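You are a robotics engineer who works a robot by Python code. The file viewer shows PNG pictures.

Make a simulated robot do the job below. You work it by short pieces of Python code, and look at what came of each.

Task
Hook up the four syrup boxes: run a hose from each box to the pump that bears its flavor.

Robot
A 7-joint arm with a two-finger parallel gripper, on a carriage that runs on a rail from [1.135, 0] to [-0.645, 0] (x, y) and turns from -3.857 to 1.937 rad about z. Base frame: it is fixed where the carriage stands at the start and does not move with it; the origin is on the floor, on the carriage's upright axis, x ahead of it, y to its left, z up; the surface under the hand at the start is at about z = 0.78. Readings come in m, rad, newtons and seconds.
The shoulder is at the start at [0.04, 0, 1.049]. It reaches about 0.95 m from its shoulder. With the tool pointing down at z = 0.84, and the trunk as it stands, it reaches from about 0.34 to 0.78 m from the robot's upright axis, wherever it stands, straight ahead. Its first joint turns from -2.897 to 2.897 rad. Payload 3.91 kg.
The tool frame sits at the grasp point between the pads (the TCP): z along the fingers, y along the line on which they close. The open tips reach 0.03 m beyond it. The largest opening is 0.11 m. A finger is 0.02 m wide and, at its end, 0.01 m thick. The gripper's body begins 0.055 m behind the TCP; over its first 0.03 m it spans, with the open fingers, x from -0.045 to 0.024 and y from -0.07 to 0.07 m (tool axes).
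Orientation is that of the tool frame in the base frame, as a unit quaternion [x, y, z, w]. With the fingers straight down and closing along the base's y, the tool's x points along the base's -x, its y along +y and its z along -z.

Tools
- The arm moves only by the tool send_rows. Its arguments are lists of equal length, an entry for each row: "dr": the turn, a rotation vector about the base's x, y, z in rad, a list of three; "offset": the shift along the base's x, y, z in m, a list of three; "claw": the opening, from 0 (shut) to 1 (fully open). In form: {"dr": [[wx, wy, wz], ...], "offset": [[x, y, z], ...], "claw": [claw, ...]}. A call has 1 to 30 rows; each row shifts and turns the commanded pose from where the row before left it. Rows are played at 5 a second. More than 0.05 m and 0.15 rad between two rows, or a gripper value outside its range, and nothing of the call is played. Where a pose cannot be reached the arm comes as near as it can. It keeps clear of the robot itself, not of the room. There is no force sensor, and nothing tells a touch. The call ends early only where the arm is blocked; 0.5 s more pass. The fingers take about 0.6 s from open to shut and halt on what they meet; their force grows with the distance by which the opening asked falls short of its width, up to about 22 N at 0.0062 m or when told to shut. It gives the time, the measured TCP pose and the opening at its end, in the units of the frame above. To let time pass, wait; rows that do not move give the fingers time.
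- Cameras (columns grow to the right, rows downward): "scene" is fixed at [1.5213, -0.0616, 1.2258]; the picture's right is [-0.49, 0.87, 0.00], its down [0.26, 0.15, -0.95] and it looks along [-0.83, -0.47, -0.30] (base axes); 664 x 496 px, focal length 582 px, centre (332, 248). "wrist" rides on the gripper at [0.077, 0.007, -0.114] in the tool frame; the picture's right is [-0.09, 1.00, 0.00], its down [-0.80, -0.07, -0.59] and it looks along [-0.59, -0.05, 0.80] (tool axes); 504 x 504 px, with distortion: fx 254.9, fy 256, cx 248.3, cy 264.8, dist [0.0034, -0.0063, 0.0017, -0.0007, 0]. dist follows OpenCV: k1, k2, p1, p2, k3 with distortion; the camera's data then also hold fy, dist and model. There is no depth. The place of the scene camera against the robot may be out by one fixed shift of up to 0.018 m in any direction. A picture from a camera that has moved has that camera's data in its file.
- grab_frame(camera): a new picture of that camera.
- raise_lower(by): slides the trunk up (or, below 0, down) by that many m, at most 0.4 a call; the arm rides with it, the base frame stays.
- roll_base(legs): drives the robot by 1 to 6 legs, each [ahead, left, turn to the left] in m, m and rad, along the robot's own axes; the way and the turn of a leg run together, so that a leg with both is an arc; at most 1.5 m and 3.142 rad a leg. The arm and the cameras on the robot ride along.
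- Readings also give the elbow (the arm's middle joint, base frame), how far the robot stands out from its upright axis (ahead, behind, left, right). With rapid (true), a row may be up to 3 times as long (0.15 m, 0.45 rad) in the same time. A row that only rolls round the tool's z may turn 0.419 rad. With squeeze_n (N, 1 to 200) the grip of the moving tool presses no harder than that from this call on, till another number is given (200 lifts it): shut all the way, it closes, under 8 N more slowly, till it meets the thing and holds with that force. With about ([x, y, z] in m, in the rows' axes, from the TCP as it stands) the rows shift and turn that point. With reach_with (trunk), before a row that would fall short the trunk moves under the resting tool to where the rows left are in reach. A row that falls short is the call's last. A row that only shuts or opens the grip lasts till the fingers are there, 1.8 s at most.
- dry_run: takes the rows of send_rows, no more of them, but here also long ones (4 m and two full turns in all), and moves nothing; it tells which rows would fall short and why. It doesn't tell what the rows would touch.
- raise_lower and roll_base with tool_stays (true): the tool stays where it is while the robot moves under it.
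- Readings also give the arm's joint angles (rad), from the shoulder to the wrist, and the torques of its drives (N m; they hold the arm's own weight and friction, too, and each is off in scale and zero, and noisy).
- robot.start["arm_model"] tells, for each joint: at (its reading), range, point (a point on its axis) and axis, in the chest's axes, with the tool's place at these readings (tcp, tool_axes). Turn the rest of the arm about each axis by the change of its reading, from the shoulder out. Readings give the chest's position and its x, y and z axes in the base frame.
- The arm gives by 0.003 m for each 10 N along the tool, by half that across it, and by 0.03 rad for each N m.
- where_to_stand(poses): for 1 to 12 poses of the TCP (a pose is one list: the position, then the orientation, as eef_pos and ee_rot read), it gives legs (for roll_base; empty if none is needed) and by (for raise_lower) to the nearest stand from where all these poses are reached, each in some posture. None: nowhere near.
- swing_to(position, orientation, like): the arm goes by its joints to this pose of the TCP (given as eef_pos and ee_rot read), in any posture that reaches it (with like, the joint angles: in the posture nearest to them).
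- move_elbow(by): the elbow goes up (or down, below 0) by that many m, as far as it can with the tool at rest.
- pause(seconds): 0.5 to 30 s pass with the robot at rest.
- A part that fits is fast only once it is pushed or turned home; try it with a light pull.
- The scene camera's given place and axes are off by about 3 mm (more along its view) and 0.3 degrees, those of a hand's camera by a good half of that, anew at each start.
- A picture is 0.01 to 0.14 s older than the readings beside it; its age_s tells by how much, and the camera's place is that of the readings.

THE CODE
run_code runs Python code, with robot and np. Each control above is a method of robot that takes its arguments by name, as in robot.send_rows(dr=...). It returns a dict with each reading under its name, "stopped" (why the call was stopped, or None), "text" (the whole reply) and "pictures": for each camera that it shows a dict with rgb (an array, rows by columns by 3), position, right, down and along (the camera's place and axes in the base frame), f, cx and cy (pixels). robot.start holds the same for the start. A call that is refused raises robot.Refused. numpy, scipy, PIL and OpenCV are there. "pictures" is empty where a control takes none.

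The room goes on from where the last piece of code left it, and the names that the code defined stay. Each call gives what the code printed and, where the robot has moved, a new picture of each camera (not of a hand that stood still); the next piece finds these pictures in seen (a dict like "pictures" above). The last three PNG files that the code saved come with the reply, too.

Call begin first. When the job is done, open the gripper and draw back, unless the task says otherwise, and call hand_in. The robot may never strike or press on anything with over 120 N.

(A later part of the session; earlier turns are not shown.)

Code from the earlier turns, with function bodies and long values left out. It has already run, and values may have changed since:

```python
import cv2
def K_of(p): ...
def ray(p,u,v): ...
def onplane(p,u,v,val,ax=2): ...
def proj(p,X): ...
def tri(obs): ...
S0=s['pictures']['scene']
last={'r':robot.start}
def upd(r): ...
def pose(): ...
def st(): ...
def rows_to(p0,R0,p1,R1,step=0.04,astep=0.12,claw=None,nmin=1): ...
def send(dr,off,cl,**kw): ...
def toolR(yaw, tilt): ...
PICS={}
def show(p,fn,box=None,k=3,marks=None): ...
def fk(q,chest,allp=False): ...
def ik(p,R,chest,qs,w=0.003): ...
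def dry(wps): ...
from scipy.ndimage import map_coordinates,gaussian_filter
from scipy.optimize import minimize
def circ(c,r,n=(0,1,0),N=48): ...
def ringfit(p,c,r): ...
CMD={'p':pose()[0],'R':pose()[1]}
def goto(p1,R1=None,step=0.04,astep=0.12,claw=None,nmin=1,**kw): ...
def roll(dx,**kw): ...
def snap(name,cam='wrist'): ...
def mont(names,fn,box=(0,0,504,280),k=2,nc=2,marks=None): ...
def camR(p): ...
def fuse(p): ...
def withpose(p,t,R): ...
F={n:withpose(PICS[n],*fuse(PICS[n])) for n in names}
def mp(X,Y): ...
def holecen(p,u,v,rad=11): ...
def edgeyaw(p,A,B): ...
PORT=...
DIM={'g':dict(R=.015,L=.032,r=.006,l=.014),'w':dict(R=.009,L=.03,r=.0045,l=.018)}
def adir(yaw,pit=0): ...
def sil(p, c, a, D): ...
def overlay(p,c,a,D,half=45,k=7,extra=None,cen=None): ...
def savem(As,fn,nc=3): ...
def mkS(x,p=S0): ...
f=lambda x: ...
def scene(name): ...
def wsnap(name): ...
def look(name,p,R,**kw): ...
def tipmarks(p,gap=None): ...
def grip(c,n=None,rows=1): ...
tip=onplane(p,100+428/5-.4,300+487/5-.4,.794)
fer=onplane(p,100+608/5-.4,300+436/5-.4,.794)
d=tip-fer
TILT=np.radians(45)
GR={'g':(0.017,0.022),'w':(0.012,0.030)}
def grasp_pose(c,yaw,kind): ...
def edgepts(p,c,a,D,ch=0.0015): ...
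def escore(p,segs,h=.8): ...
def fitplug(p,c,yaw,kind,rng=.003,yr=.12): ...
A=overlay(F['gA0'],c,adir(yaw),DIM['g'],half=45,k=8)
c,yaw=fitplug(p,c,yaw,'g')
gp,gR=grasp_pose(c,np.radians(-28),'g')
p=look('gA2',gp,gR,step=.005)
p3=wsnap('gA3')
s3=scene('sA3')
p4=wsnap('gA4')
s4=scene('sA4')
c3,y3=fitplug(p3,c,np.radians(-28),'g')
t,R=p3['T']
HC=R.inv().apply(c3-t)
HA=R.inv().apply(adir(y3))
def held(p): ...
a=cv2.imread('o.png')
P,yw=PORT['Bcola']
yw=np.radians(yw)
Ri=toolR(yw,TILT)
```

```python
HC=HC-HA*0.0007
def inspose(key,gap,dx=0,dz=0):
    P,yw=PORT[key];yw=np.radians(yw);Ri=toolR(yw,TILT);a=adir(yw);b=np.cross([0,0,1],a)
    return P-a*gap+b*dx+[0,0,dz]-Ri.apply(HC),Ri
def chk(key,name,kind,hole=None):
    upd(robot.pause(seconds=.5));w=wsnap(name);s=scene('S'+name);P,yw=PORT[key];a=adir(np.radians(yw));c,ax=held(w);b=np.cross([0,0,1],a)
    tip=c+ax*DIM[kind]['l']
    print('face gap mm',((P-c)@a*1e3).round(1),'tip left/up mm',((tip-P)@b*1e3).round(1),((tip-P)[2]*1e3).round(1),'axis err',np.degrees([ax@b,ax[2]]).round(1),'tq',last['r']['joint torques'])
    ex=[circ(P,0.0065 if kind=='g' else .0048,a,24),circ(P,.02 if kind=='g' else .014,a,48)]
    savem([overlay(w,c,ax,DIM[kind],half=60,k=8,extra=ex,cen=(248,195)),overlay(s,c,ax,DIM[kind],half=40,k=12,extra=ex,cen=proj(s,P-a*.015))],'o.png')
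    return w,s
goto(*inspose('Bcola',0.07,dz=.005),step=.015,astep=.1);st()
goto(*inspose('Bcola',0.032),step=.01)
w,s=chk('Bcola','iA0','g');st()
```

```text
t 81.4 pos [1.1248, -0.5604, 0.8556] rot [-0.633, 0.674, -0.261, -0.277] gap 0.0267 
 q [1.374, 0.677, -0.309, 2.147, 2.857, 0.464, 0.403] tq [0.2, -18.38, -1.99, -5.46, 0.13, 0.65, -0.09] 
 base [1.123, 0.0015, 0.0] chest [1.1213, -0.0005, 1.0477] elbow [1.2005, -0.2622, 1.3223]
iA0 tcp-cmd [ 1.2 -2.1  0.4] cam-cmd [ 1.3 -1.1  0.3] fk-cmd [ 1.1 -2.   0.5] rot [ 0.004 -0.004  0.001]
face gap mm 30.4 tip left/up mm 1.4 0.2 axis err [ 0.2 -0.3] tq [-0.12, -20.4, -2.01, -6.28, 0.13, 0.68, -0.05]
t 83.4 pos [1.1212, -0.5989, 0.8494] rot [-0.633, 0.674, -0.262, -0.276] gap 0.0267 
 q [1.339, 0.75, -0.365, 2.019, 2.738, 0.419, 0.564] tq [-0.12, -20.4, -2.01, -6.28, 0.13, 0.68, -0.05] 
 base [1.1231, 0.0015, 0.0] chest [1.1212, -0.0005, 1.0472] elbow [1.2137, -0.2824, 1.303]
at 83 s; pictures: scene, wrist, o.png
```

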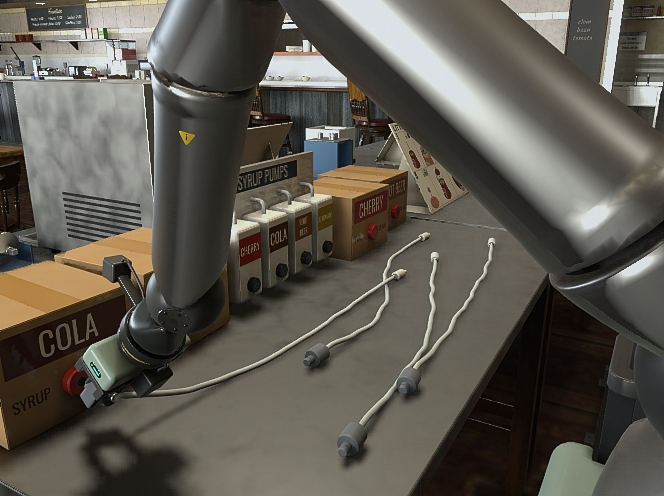

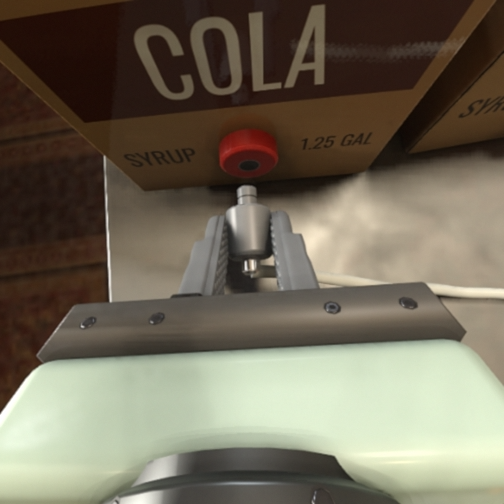

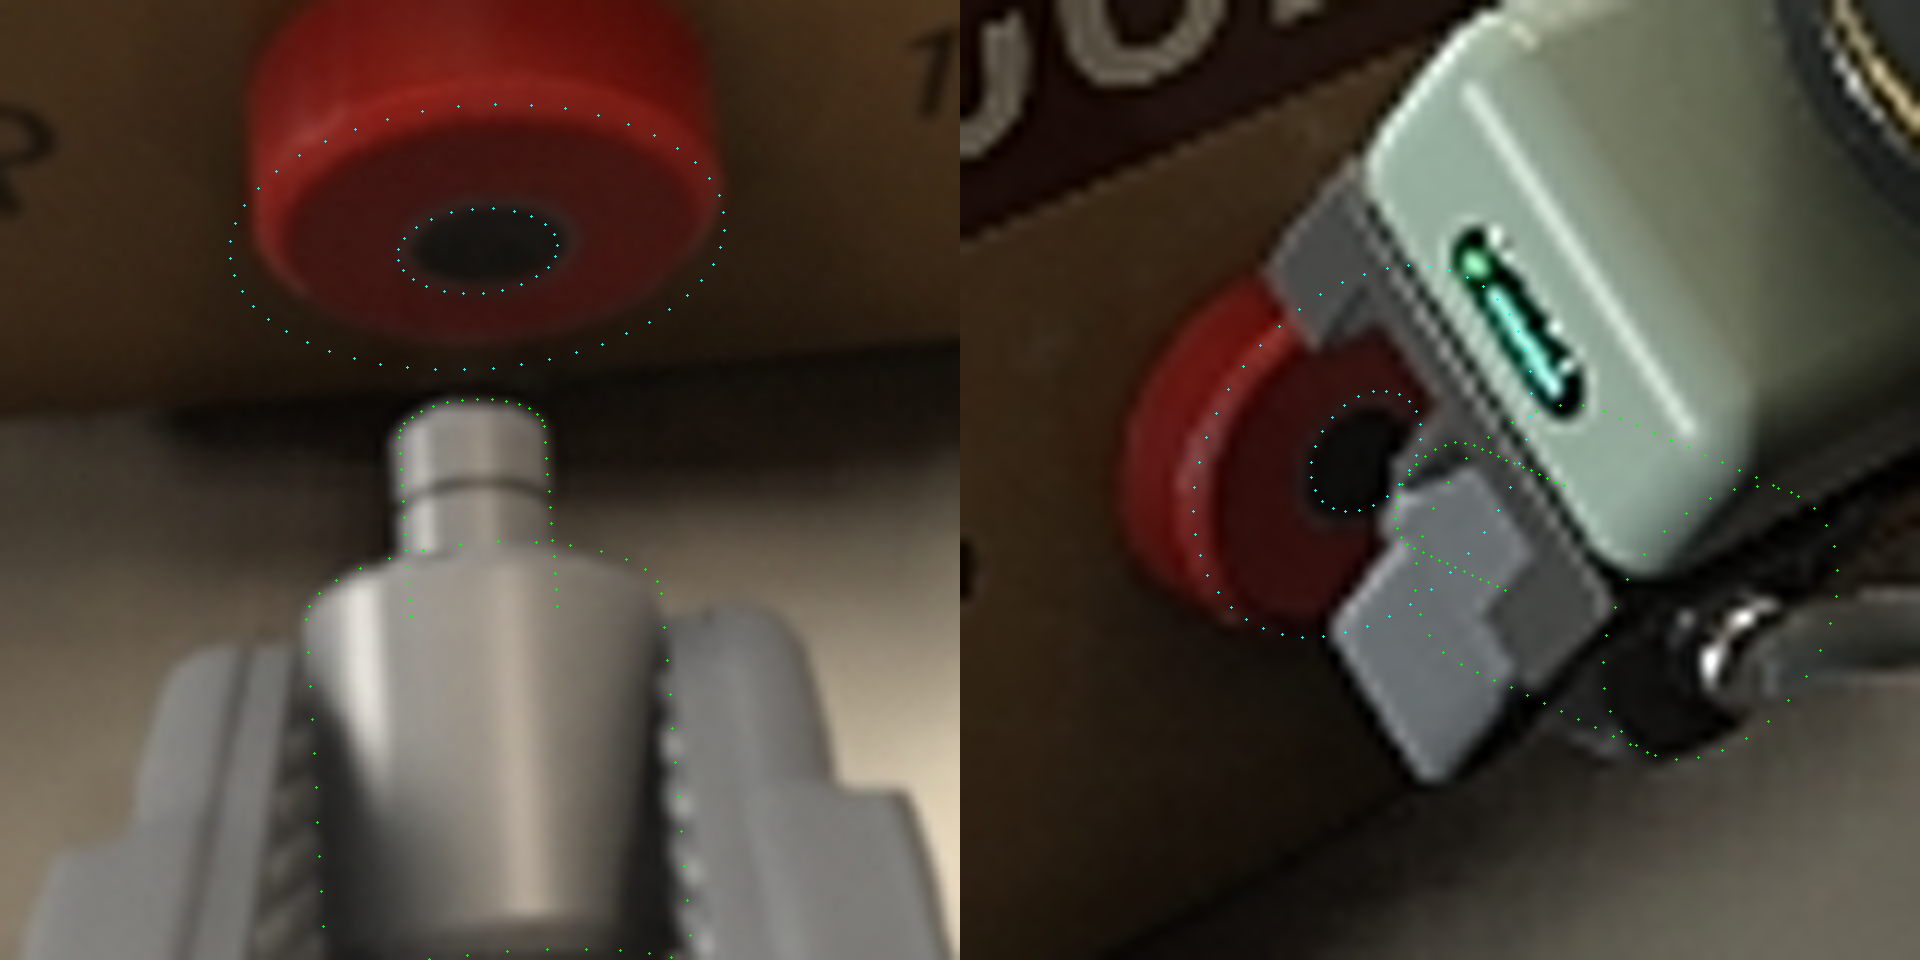

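```python
goto(*inspose('Bcola',0.0205,dx=-0.0023),step=.004)
w,s=chk('Bcola','iA1','g');st()
```

```text
iA1 tcp-cmd [ 0.7 -0.8  0. ] cam-cmd [ 2.5 -1.5 -0.1] fk-cmd [ 2.5 -1.3  1.7] rot [ 0.004 -0.004  0.001]
face gap mm 19.5 tip left/up mm -0.2 0.3 axis err [ 0.2 -0.3] tq [-0.07, -20.76, -2.44, -6.42, 0.17, 0.64, -0.07]
t 84.9 pos [1.1177, -0.609, 0.849] rot [-0.633, 0.674, -0.262, -0.276] gap 0.0267 
 q [1.306, 0.78, -0.415, 1.979, 2.656, 0.415, 0.672] tq [-0.07, -20.76, -2.44, -6.42, 0.17, 0.64, -0.07] 
 base [1.1231, 0.0015, 0.0] chest [1.1216, 0.0, 1.0499] elbow [1.2237, -0.2856, 1.2941]
at 85 s; pictures: scene, wrist, o.png
```

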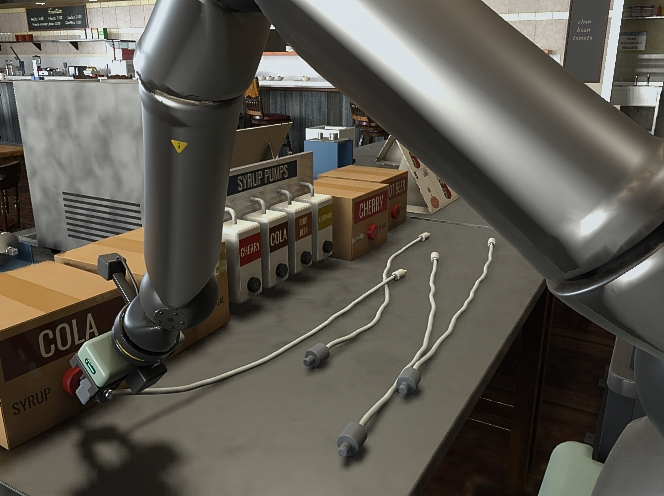

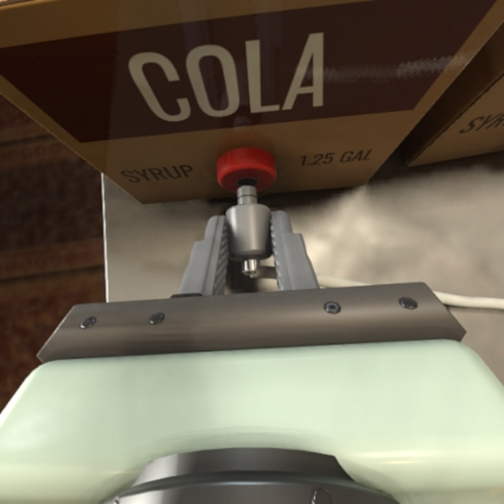

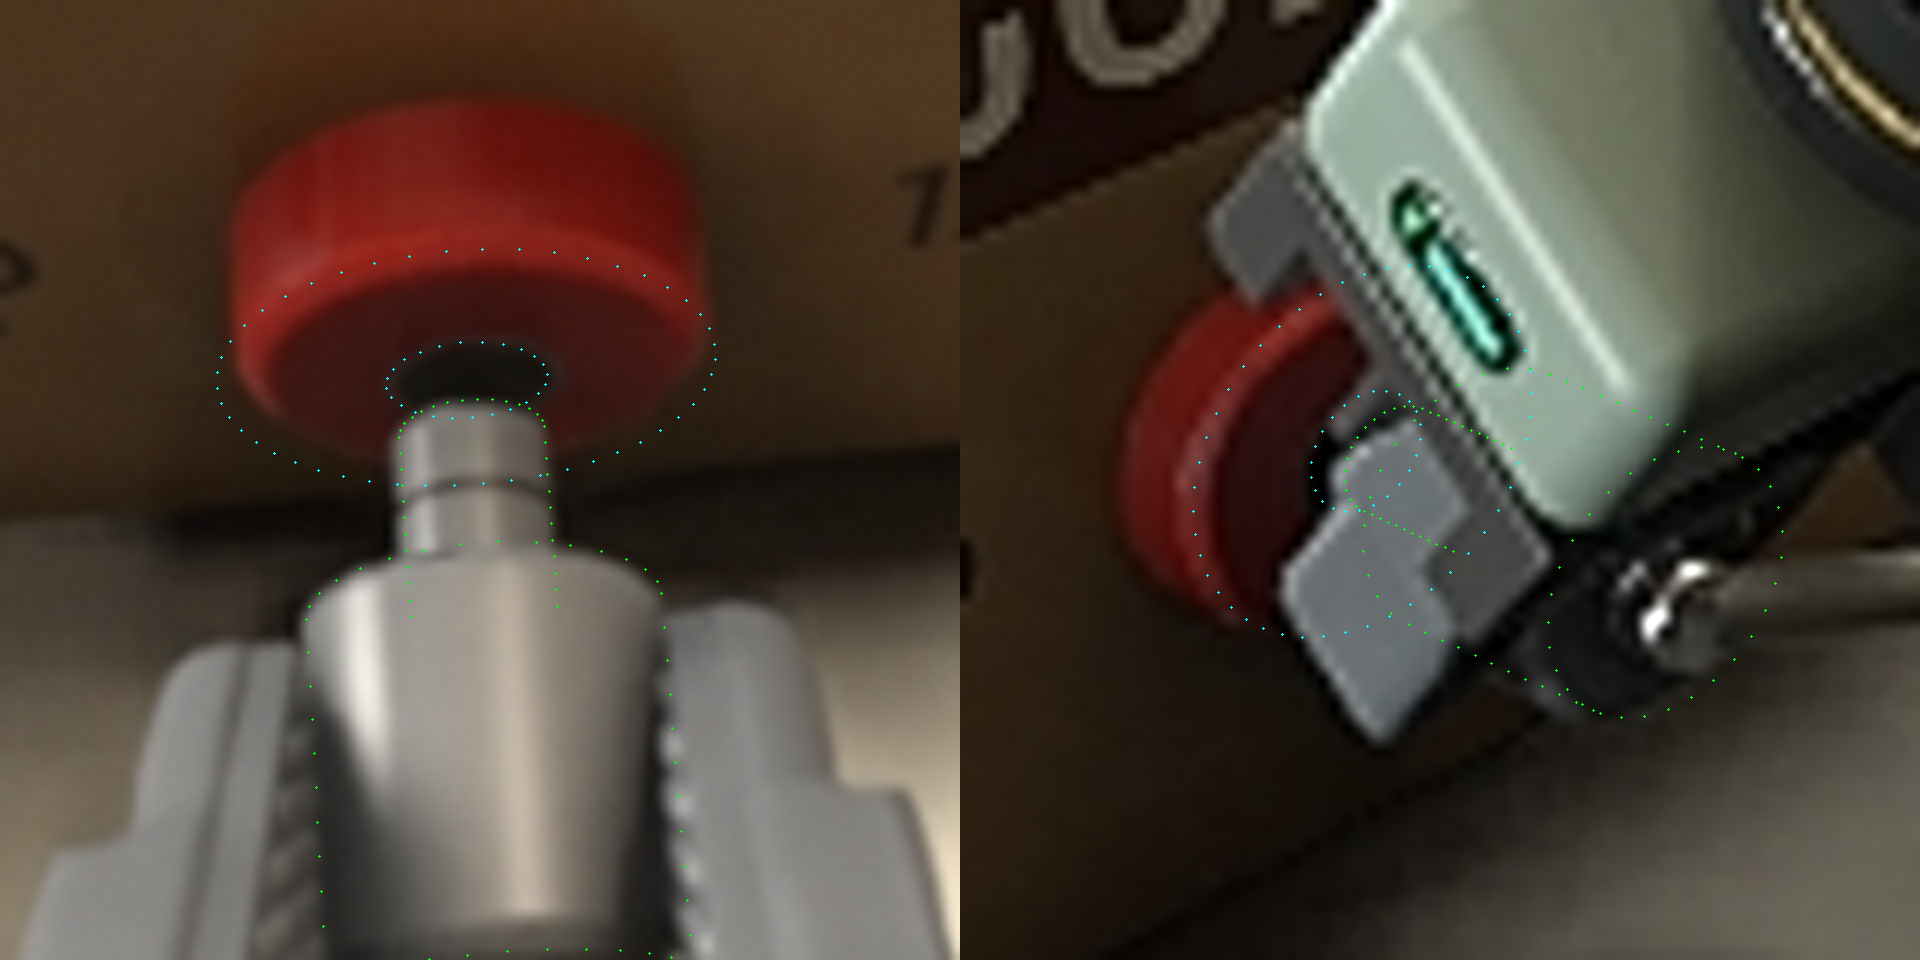

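```python
def jac(q,ch,pt):
    p0,R0=fk(q,ch);J=np.zeros((3,7));loc=R0.inv().apply(pt-p0)
    for i in range(7):
        d=np.zeros(7);d[i]=1e-5;p1,R1=fk(q+d,ch);J[:,i]=(p1+R1.apply(loc)-pt)/1e-5
    return J
def force(tq0):
    r=last['r'];q=np.array(r['joint angles']);ch=np.array(r['chest position']);t,R=fk(q,ch);J=jac(q,ch,t+R.apply(HC))
    W=np.diag([1,.7,1,1,3,3,3]);return np.linalg.lstsq(W@J.T,W@(np.array(r['joint torques'])-tq0),rcond=None)[0]
def push(key,gaps,dx=0,dz=0,tq0=None,fmax=25):
    P,yw=PORT[key];a=adir(np.radians(yw));b=np.cross([0,0,1],a)
    if tq0 is None: tq0=np.array(last['r']['joint torques'])
    for g in gaps:
        goto(*inspose(key,g,dx,dz),step=.002);r=last['r']
        t=(pose()[0]+fk(np.array(r['joint angles']),np.array(r['chest position']))[0])/2;c=t+pose()[1].apply(HC);Fv=force(tq0)
        print('cmd %.1f meas %.1f left %.1f up %.1f  F along %.1f left %.1f up %.1f'%(g*1e3,(P-c)@a*1e3,(c-P)@b*1e3,(c-P)[2]*1e3,Fv@a,Fv@b,Fv[2]),r['finger_gap'])
        if abs(Fv@a)>fmax or r.get('stopped'): break
    return tq0
TQ=push('Bcola',[.017,.014,.011,.008],dx=-0.0027,fmax=12)
w,s=chk('Bcola','iA2','g')
```

```text
cmd 17.0 meas 16.7 left -0.3 up 1.1  F along 0.3 left 0.1 up 0.2 0.0267
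cmd 14.0 meas 13.5 left -1.3 up 0.6  F along 2.5 left -0.2 up -0.1 0.0267
cmd 11.0 meas 10.7 left -0.4 up -0.5  F along 6.2 left -0.5 up 2.1 0.0267
cmd 8.0 meas 7.9 left -0.3 up -0.5  F along 6.0 left -0.6 up 1.4 0.0267
iA2 tcp-cmd [ 2.6 -0.8 -0.9] cam-cmd [ 1.7 -0.3 -2. ] fk-cmd [ 0.9 -0.2  0.9] rot [ 0.012 -0.003  0.   ]
face gap mm 7.9 tip left/up mm -0.7 -1.2 axis err [ 0.2 -0.7] tq [0.48, -23.39, -3.1, -9.69, 0.5, 1.28, -0.03]
at 89 s; pictures: scene, wrist, o.png
```

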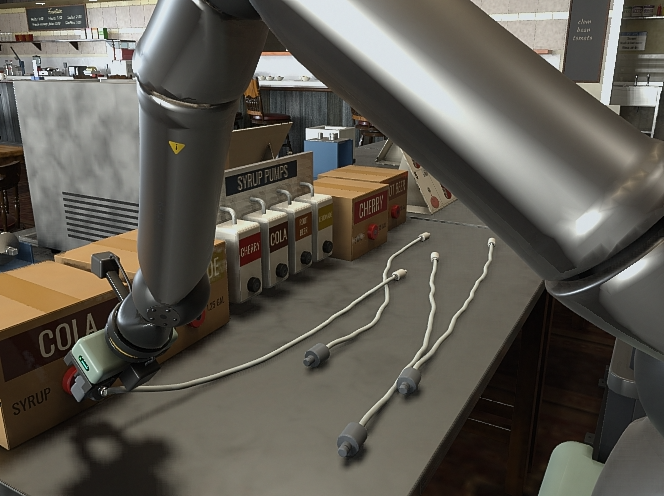

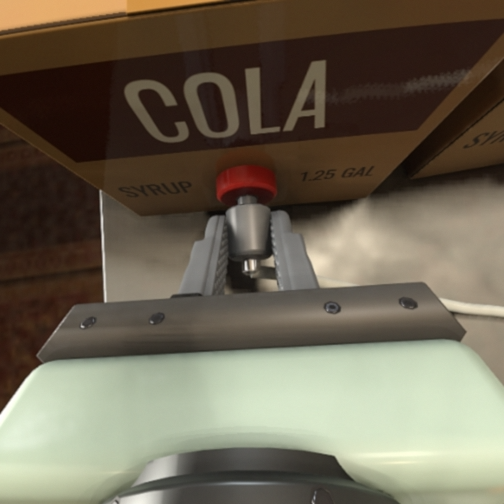

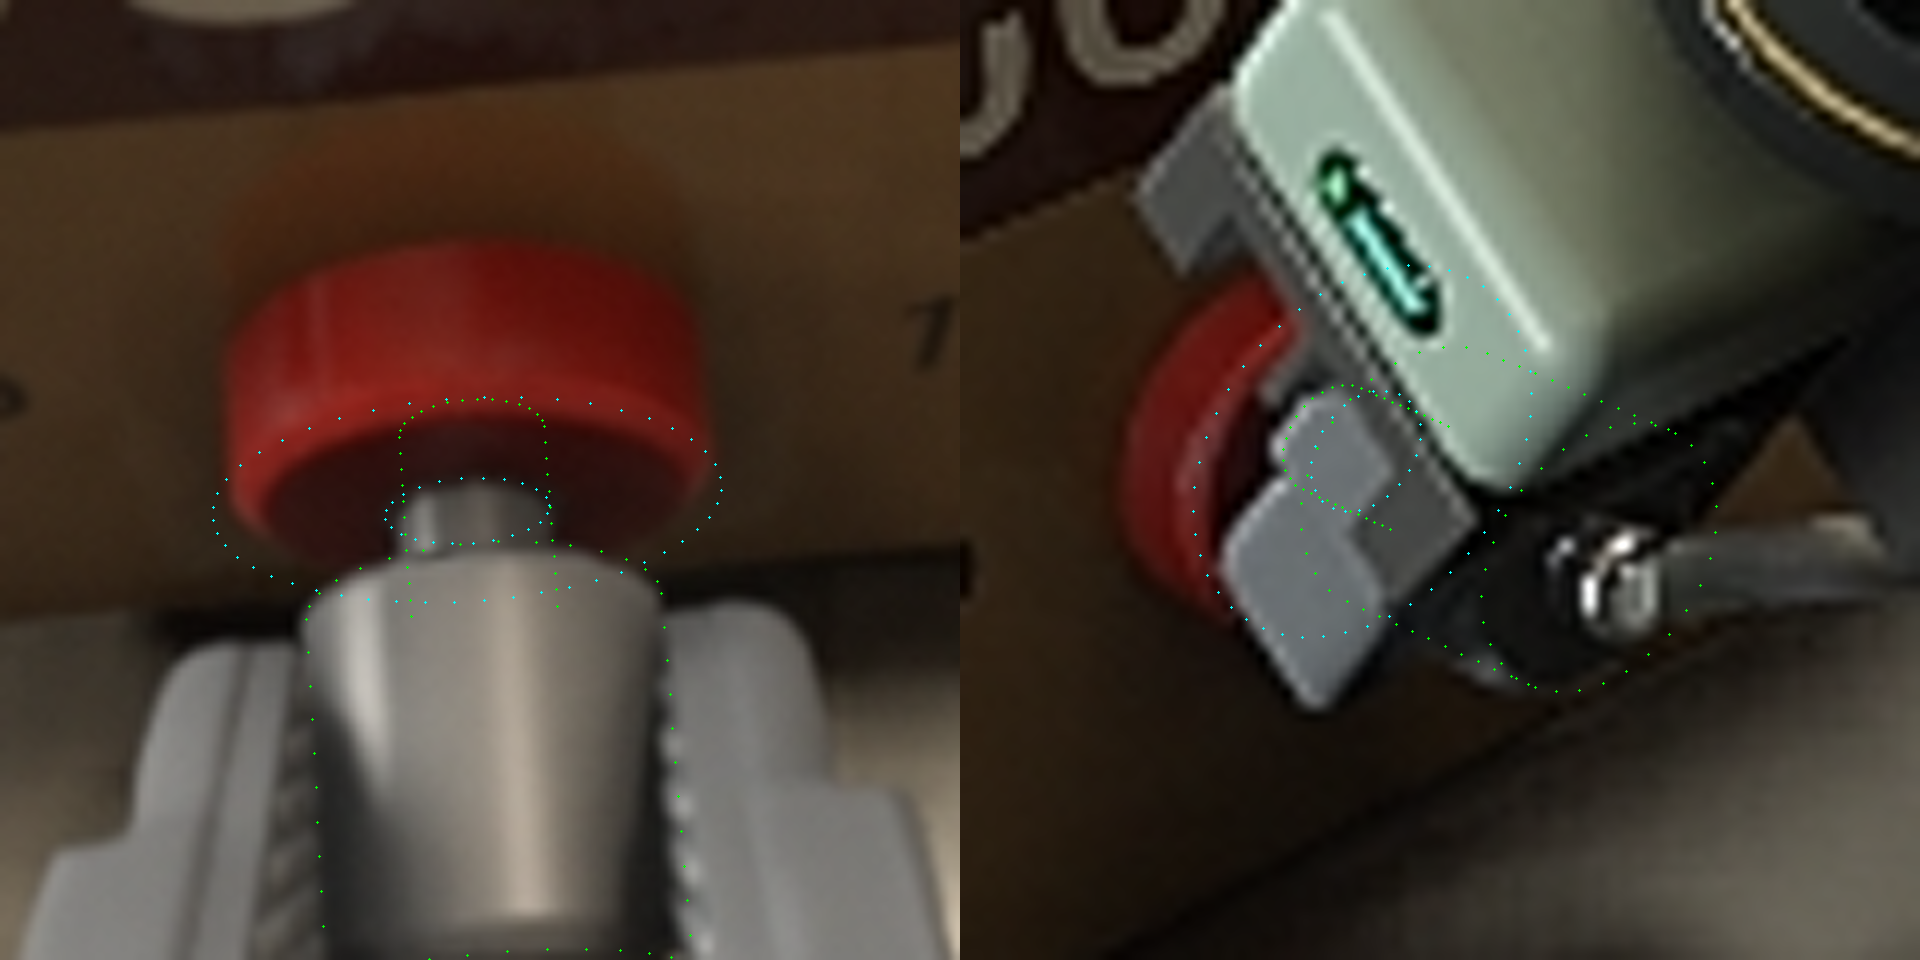

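```python
push('Bcola',[.006,.004,.002,.001,0,-.001,-.002,-.003,-.004,-.005],dx=-0.0027,tq0=TQ,fmax=19)
w,s=chk('Bcola','iA3','g')
```

```text
cmd 6.0 meas 6.3 left -1.0 up -0.0  F along 6.1 left -0.8 up 1.9 0.0267
cmd 4.0 meas 5.6 left -0.7 up -0.2  F along 8.9 left -0.7 up 3.1 0.0267
cmd 2.0 meas 4.4 left -1.1 up -0.3  F along 13.6 left -0.3 up -0.4 0.0267
cmd 1.0 meas 4.3 left -1.1 up -0.4  F along 14.3 left -0.3 up -0.6 0.0267
cmd 0.0 meas 3.8 left -1.3 up -2.2  F along 13.9 left -0.6 up 1.2 0.0267
cmd -1.0 meas 3.7 left -1.6 up -2.3  F along 15.4 left -0.9 up 0.1 0.0267
cmd -2.0 meas 0.9 left -0.9 up -1.1  F along 13.6 left -0.9 up 0.2 0.0267
cmd -3.0 meas 1.0 left -1.5 up -1.4  F along 12.2 left -0.7 up 1.0 0.0267
cmd -4.0 meas -0.1 left -1.2 up -1.4  F along 18.5 left -1.9 up 0.5 0.0267
cmd -5.0 meas -0.4 left -0.6 up -1.3  F along 19.9 left -1.2 up 0.8 0.0267
iA3 tcp-cmd [ 1.5  2.7 -0.2] cam-cmd [ 2.6  3.3 -0.2] fk-cmd [ 1.  4. -1.] rot [ 0.02  -0.001  0.002]
face gap mm -1.2 tip left/up mm -1.0 -1.3 axis err [ 0.3 -1.1] tq [0.43, -26.22, -3.32, -15.75, 0.86, 2.42, -0.03]
at 93 s; pictures: scene, wrist, o.png
```

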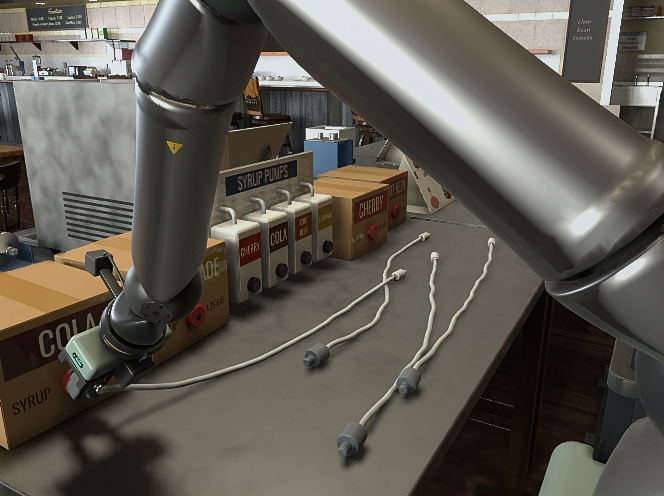

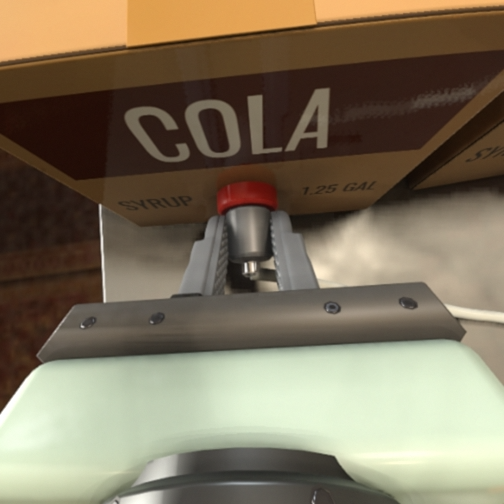

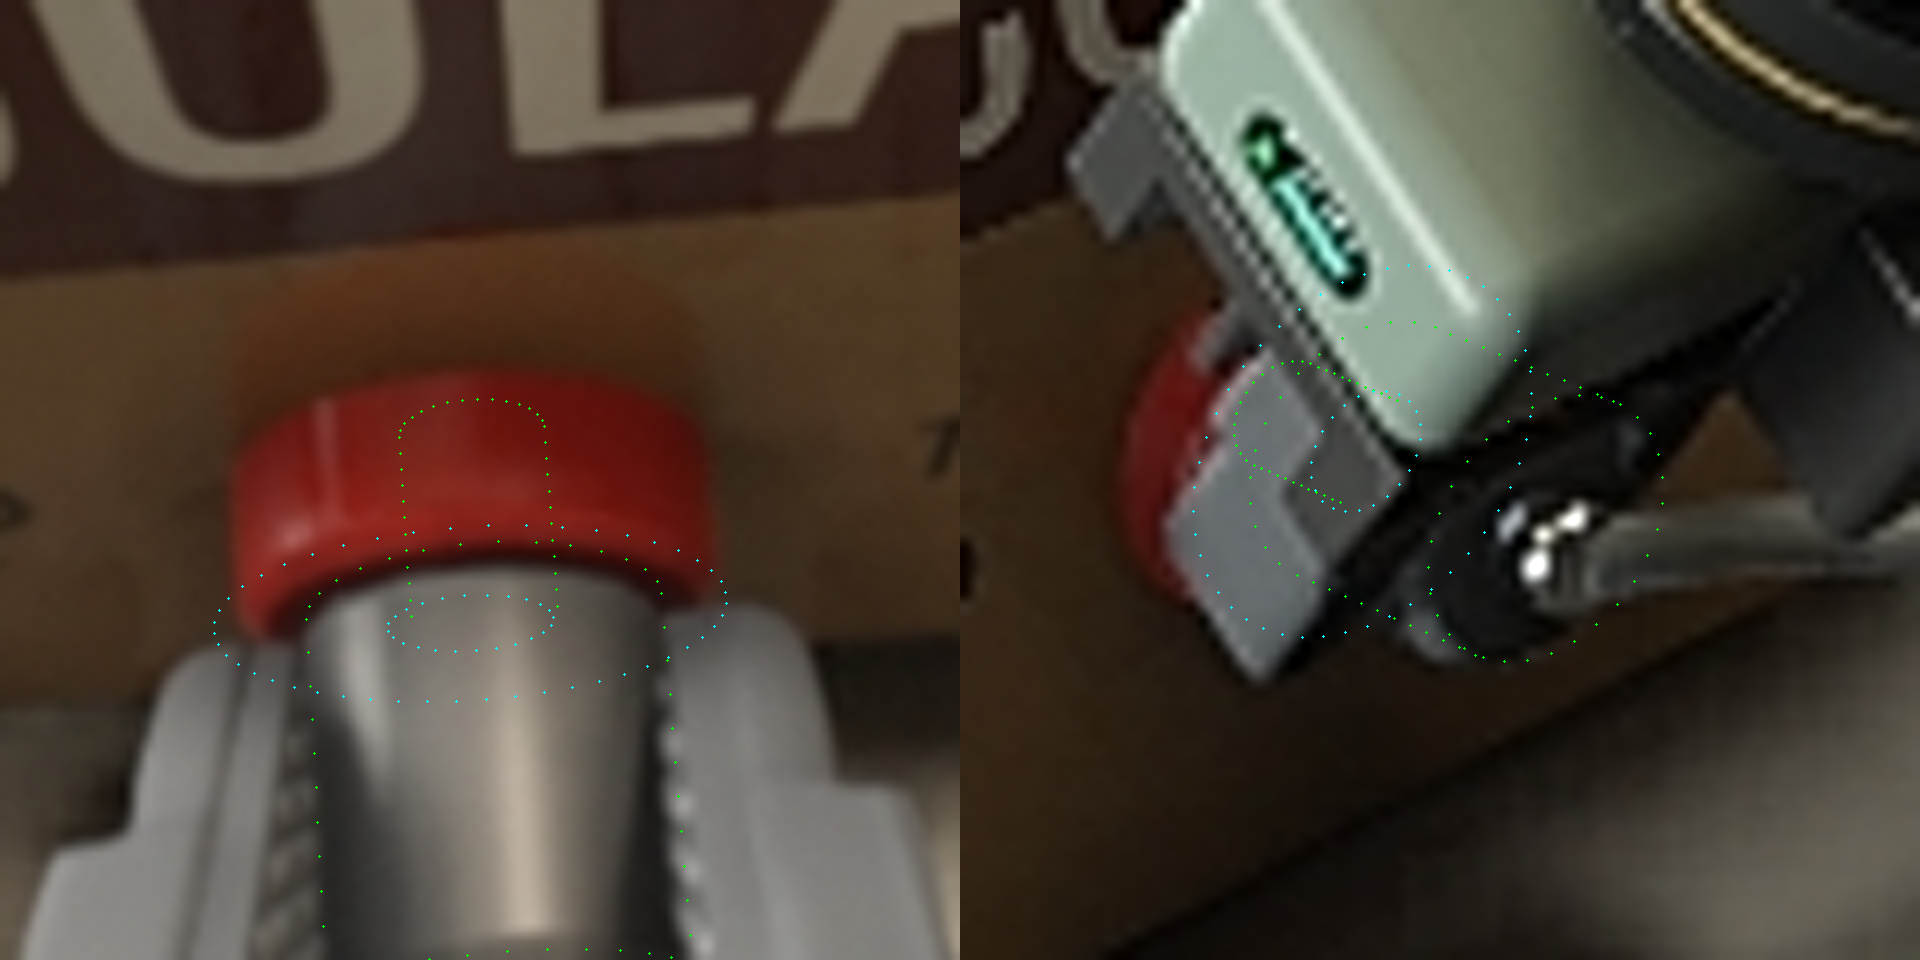

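```python
push('Bcola',[-.006],dx=-0.0027,tq0=TQ,fmax=30)
w1=wsnap('iA4')
push('Bcola',[-.003,-.001,0,.001,.002],dx=-0.0027,tq0=TQ,fmax=30)
w,s=chk('Bcola','iA5','g')
savem([show(F[n],'/tmp/x.jpg',box=(208,165,288,285),k=7) for n in['iA3','iA4','iA5']],'o.png')
```

```text
cmd -6.0 meas -1.6 left -1.3 up -1.2  F along 19.0 left -1.8 up -0.7 0.0262
iA4 tcp-cmd [ 1.5  3.7 -0.2] cam-cmd [ 2.6  4.1 -0.2] fk-cmd [ 1.7  4.2 -1.1] rot [ 0.016 -0.001  0.001]
cmd -3.0 meas -1.4 left -1.4 up -1.1  F along 8.5 left -1.0 up 3.2 0.0262
cmd -1.0 meas -2.3 left -1.4 up -0.5  F along 1.1 left 0.8 up 3.9 0.0262
cmd 0.0 meas -2.1 left -1.3 up -0.6  F along -2.6 left 0.0 up 7.0 0.0262
cmd 1.0 meas -1.9 left -1.3 up -1.0  F along -2.8 left 0.7 up 4.0 0.0262
cmd 2.0 meas -2.0 left -1.8 up -0.8  F along -6.9 left 0.1 up 6.0 0.0262
iA5 tcp-cmd [ 1.1 -4.1 -0.6] cam-cmd [ 1.1 -4.3 -0.5] fk-cmd [ 0.4 -4.4 -0.4] rot [ 0.006 -0.003  0.   ]
face gap mm -2.0 tip left/up mm -1.4 -0.7 axis err [ 0.2 -0.4] tq [-0.02, -22.59, -2.84, -5.91, 0.24, 0.58, -0.06]
at 96 s; pictures: scene, wrist, o.png
```

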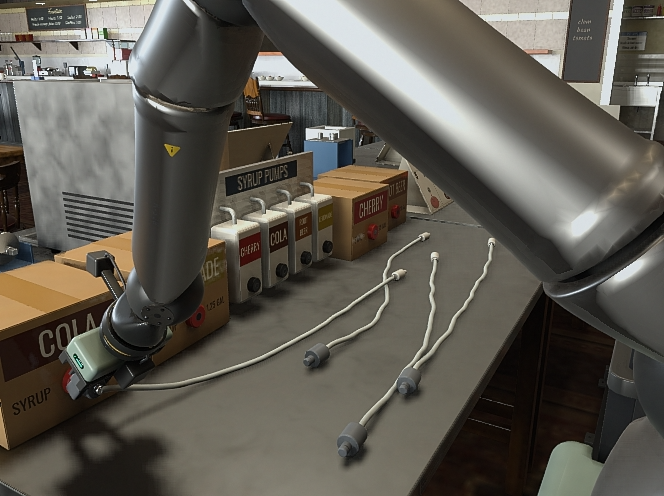

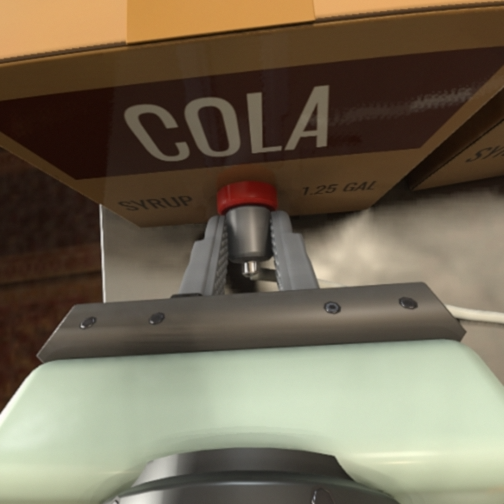

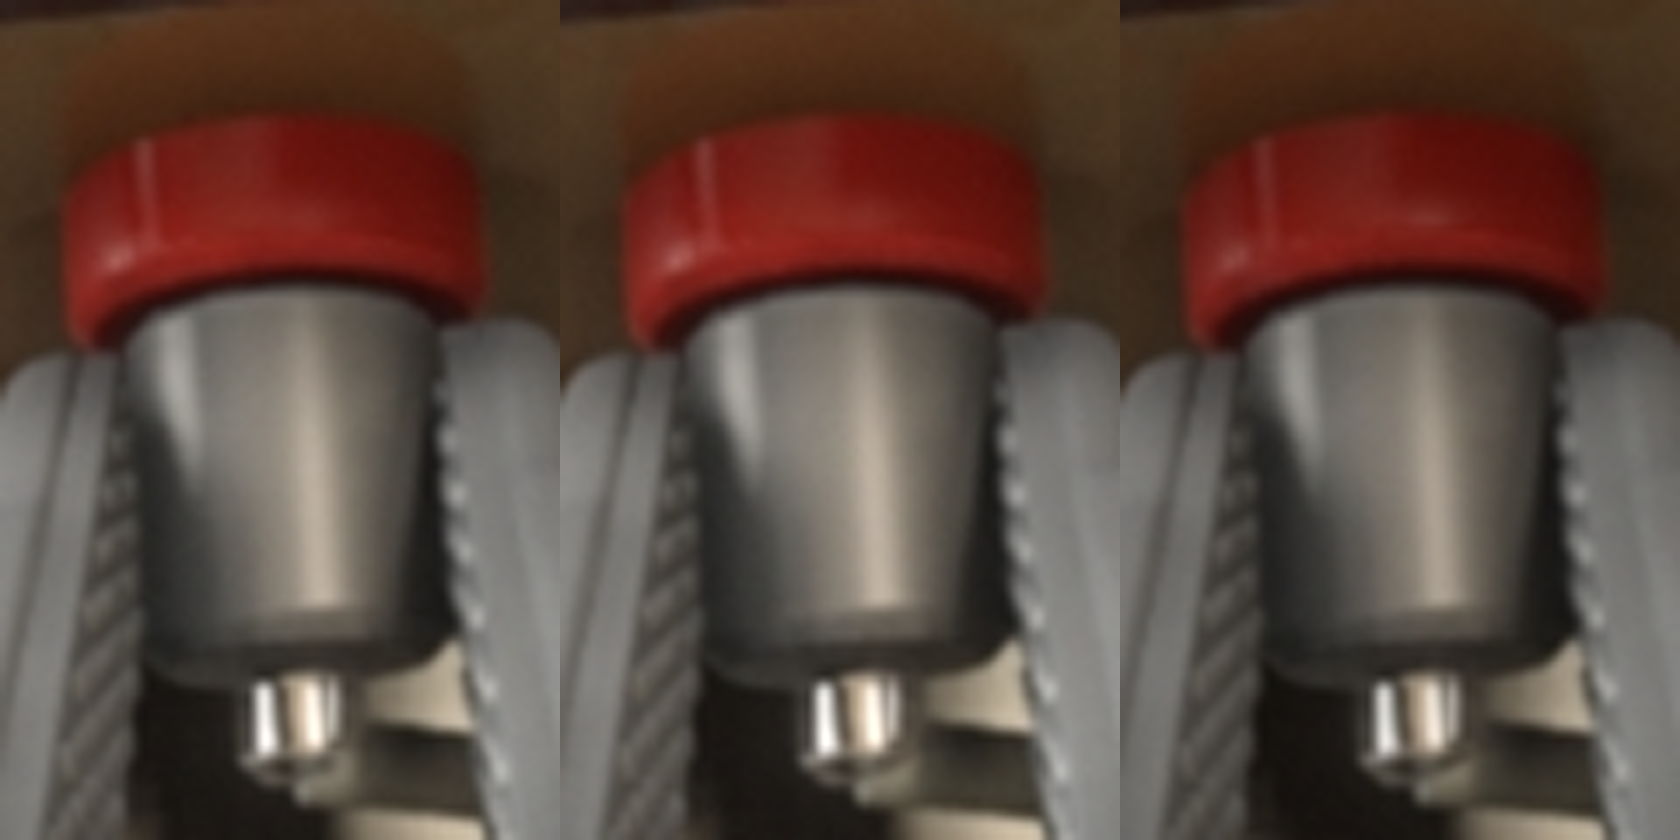

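```python
push('Bcola',[.003,.004],dx=-0.0027,tq0=TQ,fmax=11)
wsnap('iA6')
push('Bcola',[-.0015],dx=-0.0027,tq0=TQ,fmax=30)
grip(0.42,rows=2)
goto(CMD['p']-CMD['R'].apply([0,0,0.03]),step=.01);upd(robot.pause(seconds=.5));wsnap('iA7')
goto(CMD['p']+[-0.03,0.08,0.08]);
goto([0.98,-0.5,1.0],toolR(np.radians(-30),np.radians(35)))
s=scene('sc')
savem([show(F[n],'/tmp/x.jpg',box=(208,135,288,285),k=6) for n in['iA6','iA7']],'o.png')
savem([show(q,'/tmp/x.jpg',box=(0,270,200,460),k=4) for q in[S0,s]],'o2.png')
```

```text
goto err [ 0.0011 -0.0049 -0.0007] [ 0.0049 -0.002  -0.0015] t: 96.5
eef_pos: [1.1165, -0.6306, 0.8483]
ee_rot: [-0.633, 0.675, -0.261, -0.277]
finger_gap: 0.0262
joint angles: [1.335, 0.805, -0.389, 1.908, 2.621, 0.377, 0.703]
joint torques: [-0.47, -22.63, -2.7, -4.15, 0.04, 0.34, -0.07]
elbow: [1.216, -0.2919, 1.2892]
joints allow a turn about the tool's z of: [2.618, -5.236]
trunk travel left (down, up): [-0.493, 0.097]
robot x, y, heading: [1.1231, 0.0015, 0.0]
stands out: [0.224, 1.976, 0.219, 0.66]
chest position: [1.1207, -0.0014, 1.0489]
chest axes: [[1.0, -0.0002, 0.0001], [0.0002, 1.0, 0.0009], [-0.0001, -0.0009, 1.0]]
cmd 3.0 meas -2.0 left -1.0 up -0.6  F along -9.8 left 0.5 up 6.3 0.0262
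goto err [ 0.0005 -0.0058 -0.001 ] [ 0.0043 -0.0025 -0.0029] t: 97.0
eef_pos: [1.116, -0.6305, 0.848]
ee_rot: [-0.632, 0.675, -0.261, -0.277]
finger_gap: 0.0262
joint angles: [1.332, 0.805, -0.394, 1.911, 2.625, 0.382, 0.702]
joint torques: [-0.84, -22.52, -2.73, -3.8, 0.05, 0.2, -0.06]
elbow: [1.2164, -0.2945, 1.2855]
joints allow a turn about the tool's z of: [2.618, -5.236]
trunk travel left (down, up): [-0.493, 0.097]
robot x, y, heading: [1.123, 0.0015, 0.0]
stands out: [0.224, 1.976, 0.219, 0.659]
chest position: [1.1207, -0.0013, 1.0489]
chest axes: [[1.0, -0.0002, 0.0001], [0.0002, 1.0, 0.0008], [-0.0001, -0.0008, 1.0]]
cmd 4.0 meas -1.7 left -1.8 up -0.6  F along -10.9 left 0.7 up 6.4 0.0262
iA6 tcp-cmd [ 0.5 -5.9 -1. ] cam-cmd [ 1.8 -3.3 -0.8] fk-cmd [ 0.7 -5.9  0.1] rot [ 0.004 -0.003 -0.003]
cmd -1.5 meas -1.4 left -1.9 up -1.2  F along 5.9 left 0.4 up 0.9 0.0262
gap 0.0464
iA7 tcp-cmd [ 1.  -0.4  0.4] cam-cmd [ 1.2 -1.1  0.5] fk-cmd [ 0.6 -1.4  0.9] rot [ 0.002 -0.005 -0.002]
at 104 s; pictures: scene, wrist, o.png, o2.png
```

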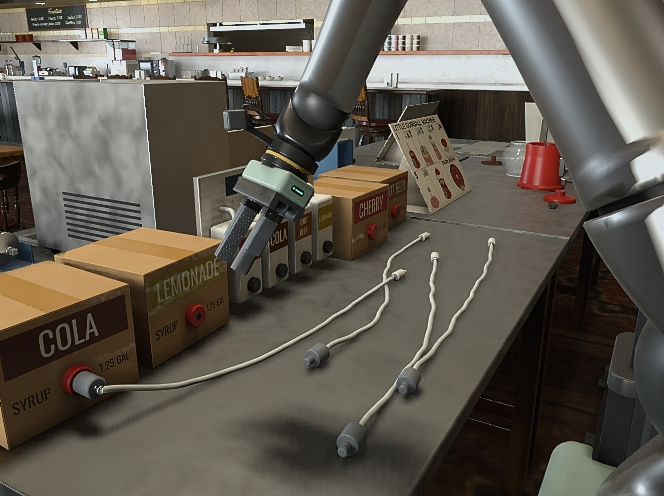

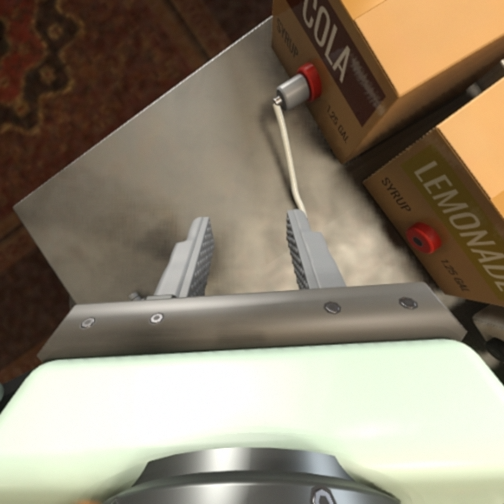

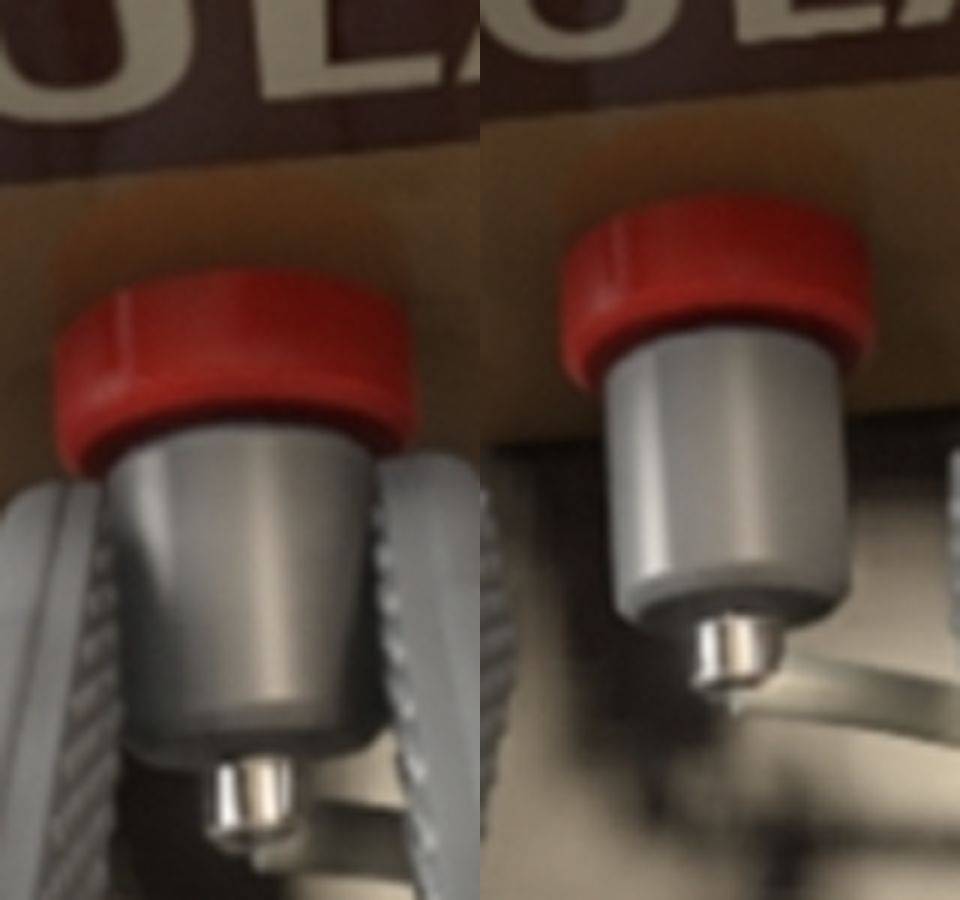

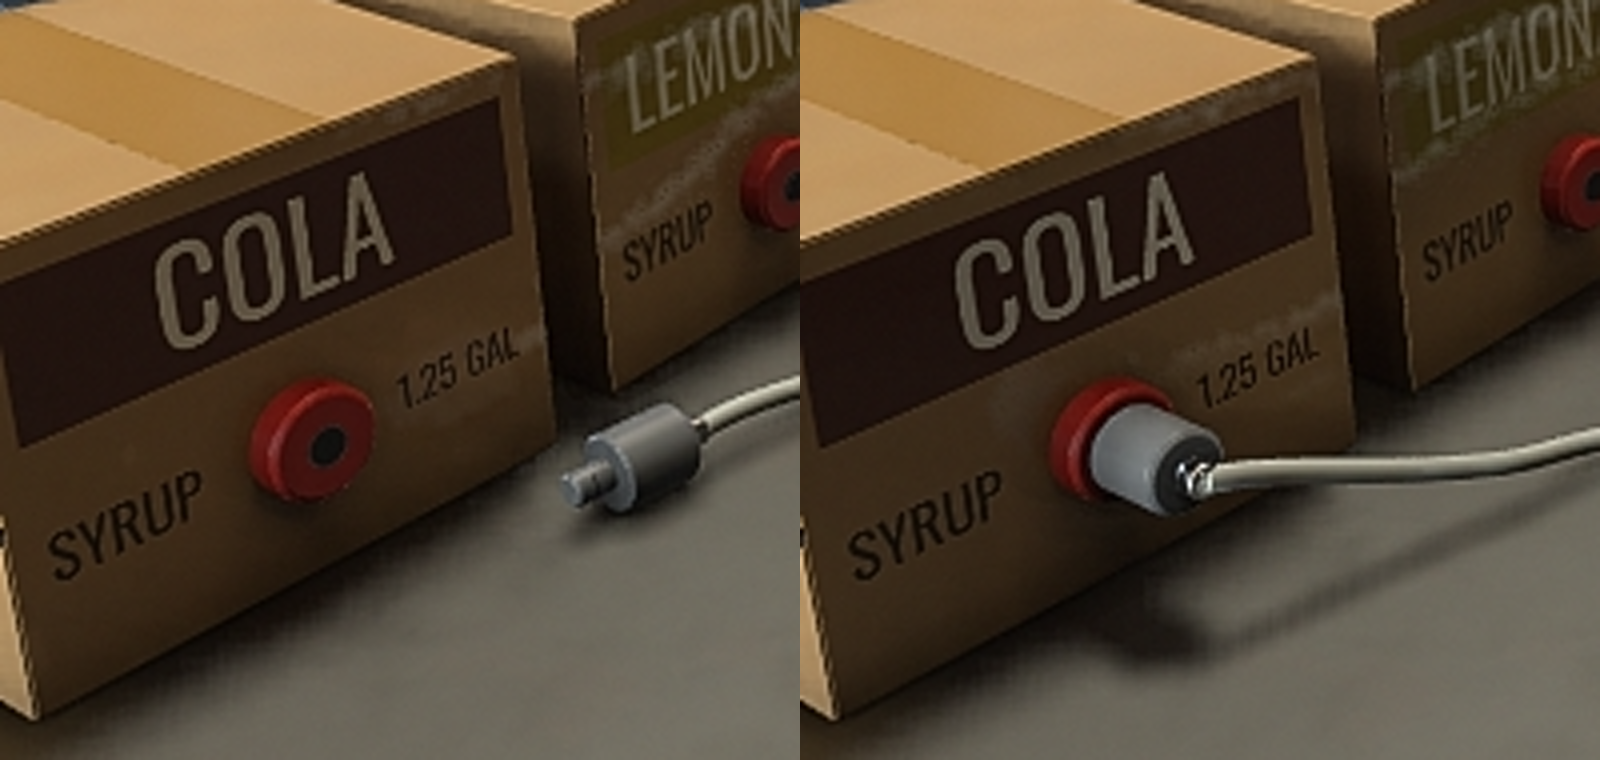

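```python
_goto=goto
def goto(p1,R1=None,step=0.04,astep=0.12,claw=None,nmin=1,**kw):
    p0,R0=CMD['p'],CMD['R']
    if R1 is None: R1=R0
    r=send(*rows_to(p0,R0,p1,R1,step,astep,claw,nmin),**kw)
    CMD['p'],CMD['R']=np.array(p1,float),R1
    p,R=pose(); e=p-np.array(p1); a=(R*R1.inv()).as_rotvec()
    if r.get('stopped') or np.linalg.norm(e)>0.008 or np.linalg.norm(a)>0.04:
        print('goto err',e,a,r['text'][:900]);raise RuntimeError('move fell short')
    return r
def resync(names):
    e=np.mean([F[n]['T'][0]-PICS[n]['cmd'][0] for n in names],0);CMD['p']=CMD['p']+e;print('resync mm',(e*1e3).round(1))
def approach(tag,c,yaw,kind,claw,rng=.004):
    gp,gR=grasp_pose(c,yaw,kind)
    p0=look(tag+'0',gp+[0,0,0.06],gR,claw=claw)
    c,yaw=fitplug(p0,c,yaw,kind,rng=rng);A=overlay(p0,c,adir(yaw),DIM[kind],half=45,k=8)
    gp,gR=grasp_pose(c,yaw,kind)
    p1=look(tag+'1',gp+[0,0,0.03],gR,step=.015)
    c,yaw=fitplug(p1,c,yaw,kind,rng=.002)
    savem([A,overlay(p1,c,adir(yaw),DIM[kind],half=45,k=8)],'o.png');resync([tag+'0',tag+'1']);st()
    return c,yaw
yaw=np.radians(-2);c=np.array([0.8762,-0.4728,.794])-adir(yaw)*.015
gp,gR=grasp_pose(c,yaw,'g');dry([(gp+[0,0,.06],gR),(gp,gR)])
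c,yaw=approach('gB',c,yaw,'g',0.42)
```

```text
every row is in reach
gB0 tcp-cmd [ 2.   0.  -0.3] cam-cmd [ 0.6 -1.1 -0.1] fk-cmd [ 0.8 -0.6  0.3] rot [0.004 0.003 0.004]
fit [ 0.8625 -0.4734  0.794 ] -3.4 moved [ 1.4 -1.1 -0.8]
gB1 tcp-cmd [ 1.4 -0.9  1.9] cam-cmd [ 2.1 -1.7  2.1] fk-cmd [ 1.5 -1.4  0.7] rot [0.004 0.001 0.002]
fit [ 0.8632 -0.473   0.794 ] -3.4 moved [0.7 0.4 0. ]
resync mm [ 1.5 -0.9  0.8]
t 107.2 pos [0.8309, -0.4723, 0.8426] rot [0.924, -0.027, 0.382, 0.009] gap 0.0464 
 q [2.244, 1.133, -0.237, 1.121, 0.731, 1.576, 0.531] tq [-0.15, -26.42, -1.15, -7.96, 0.37, 0.66, -0.05] 
 base [1.1231, 0.0015, 0.0] chest [1.1208, -0.0006, 1.0489] elbow [0.9313, -0.2764, 1.178]
at 107 s; pictures: scene, wrist, o.png
```

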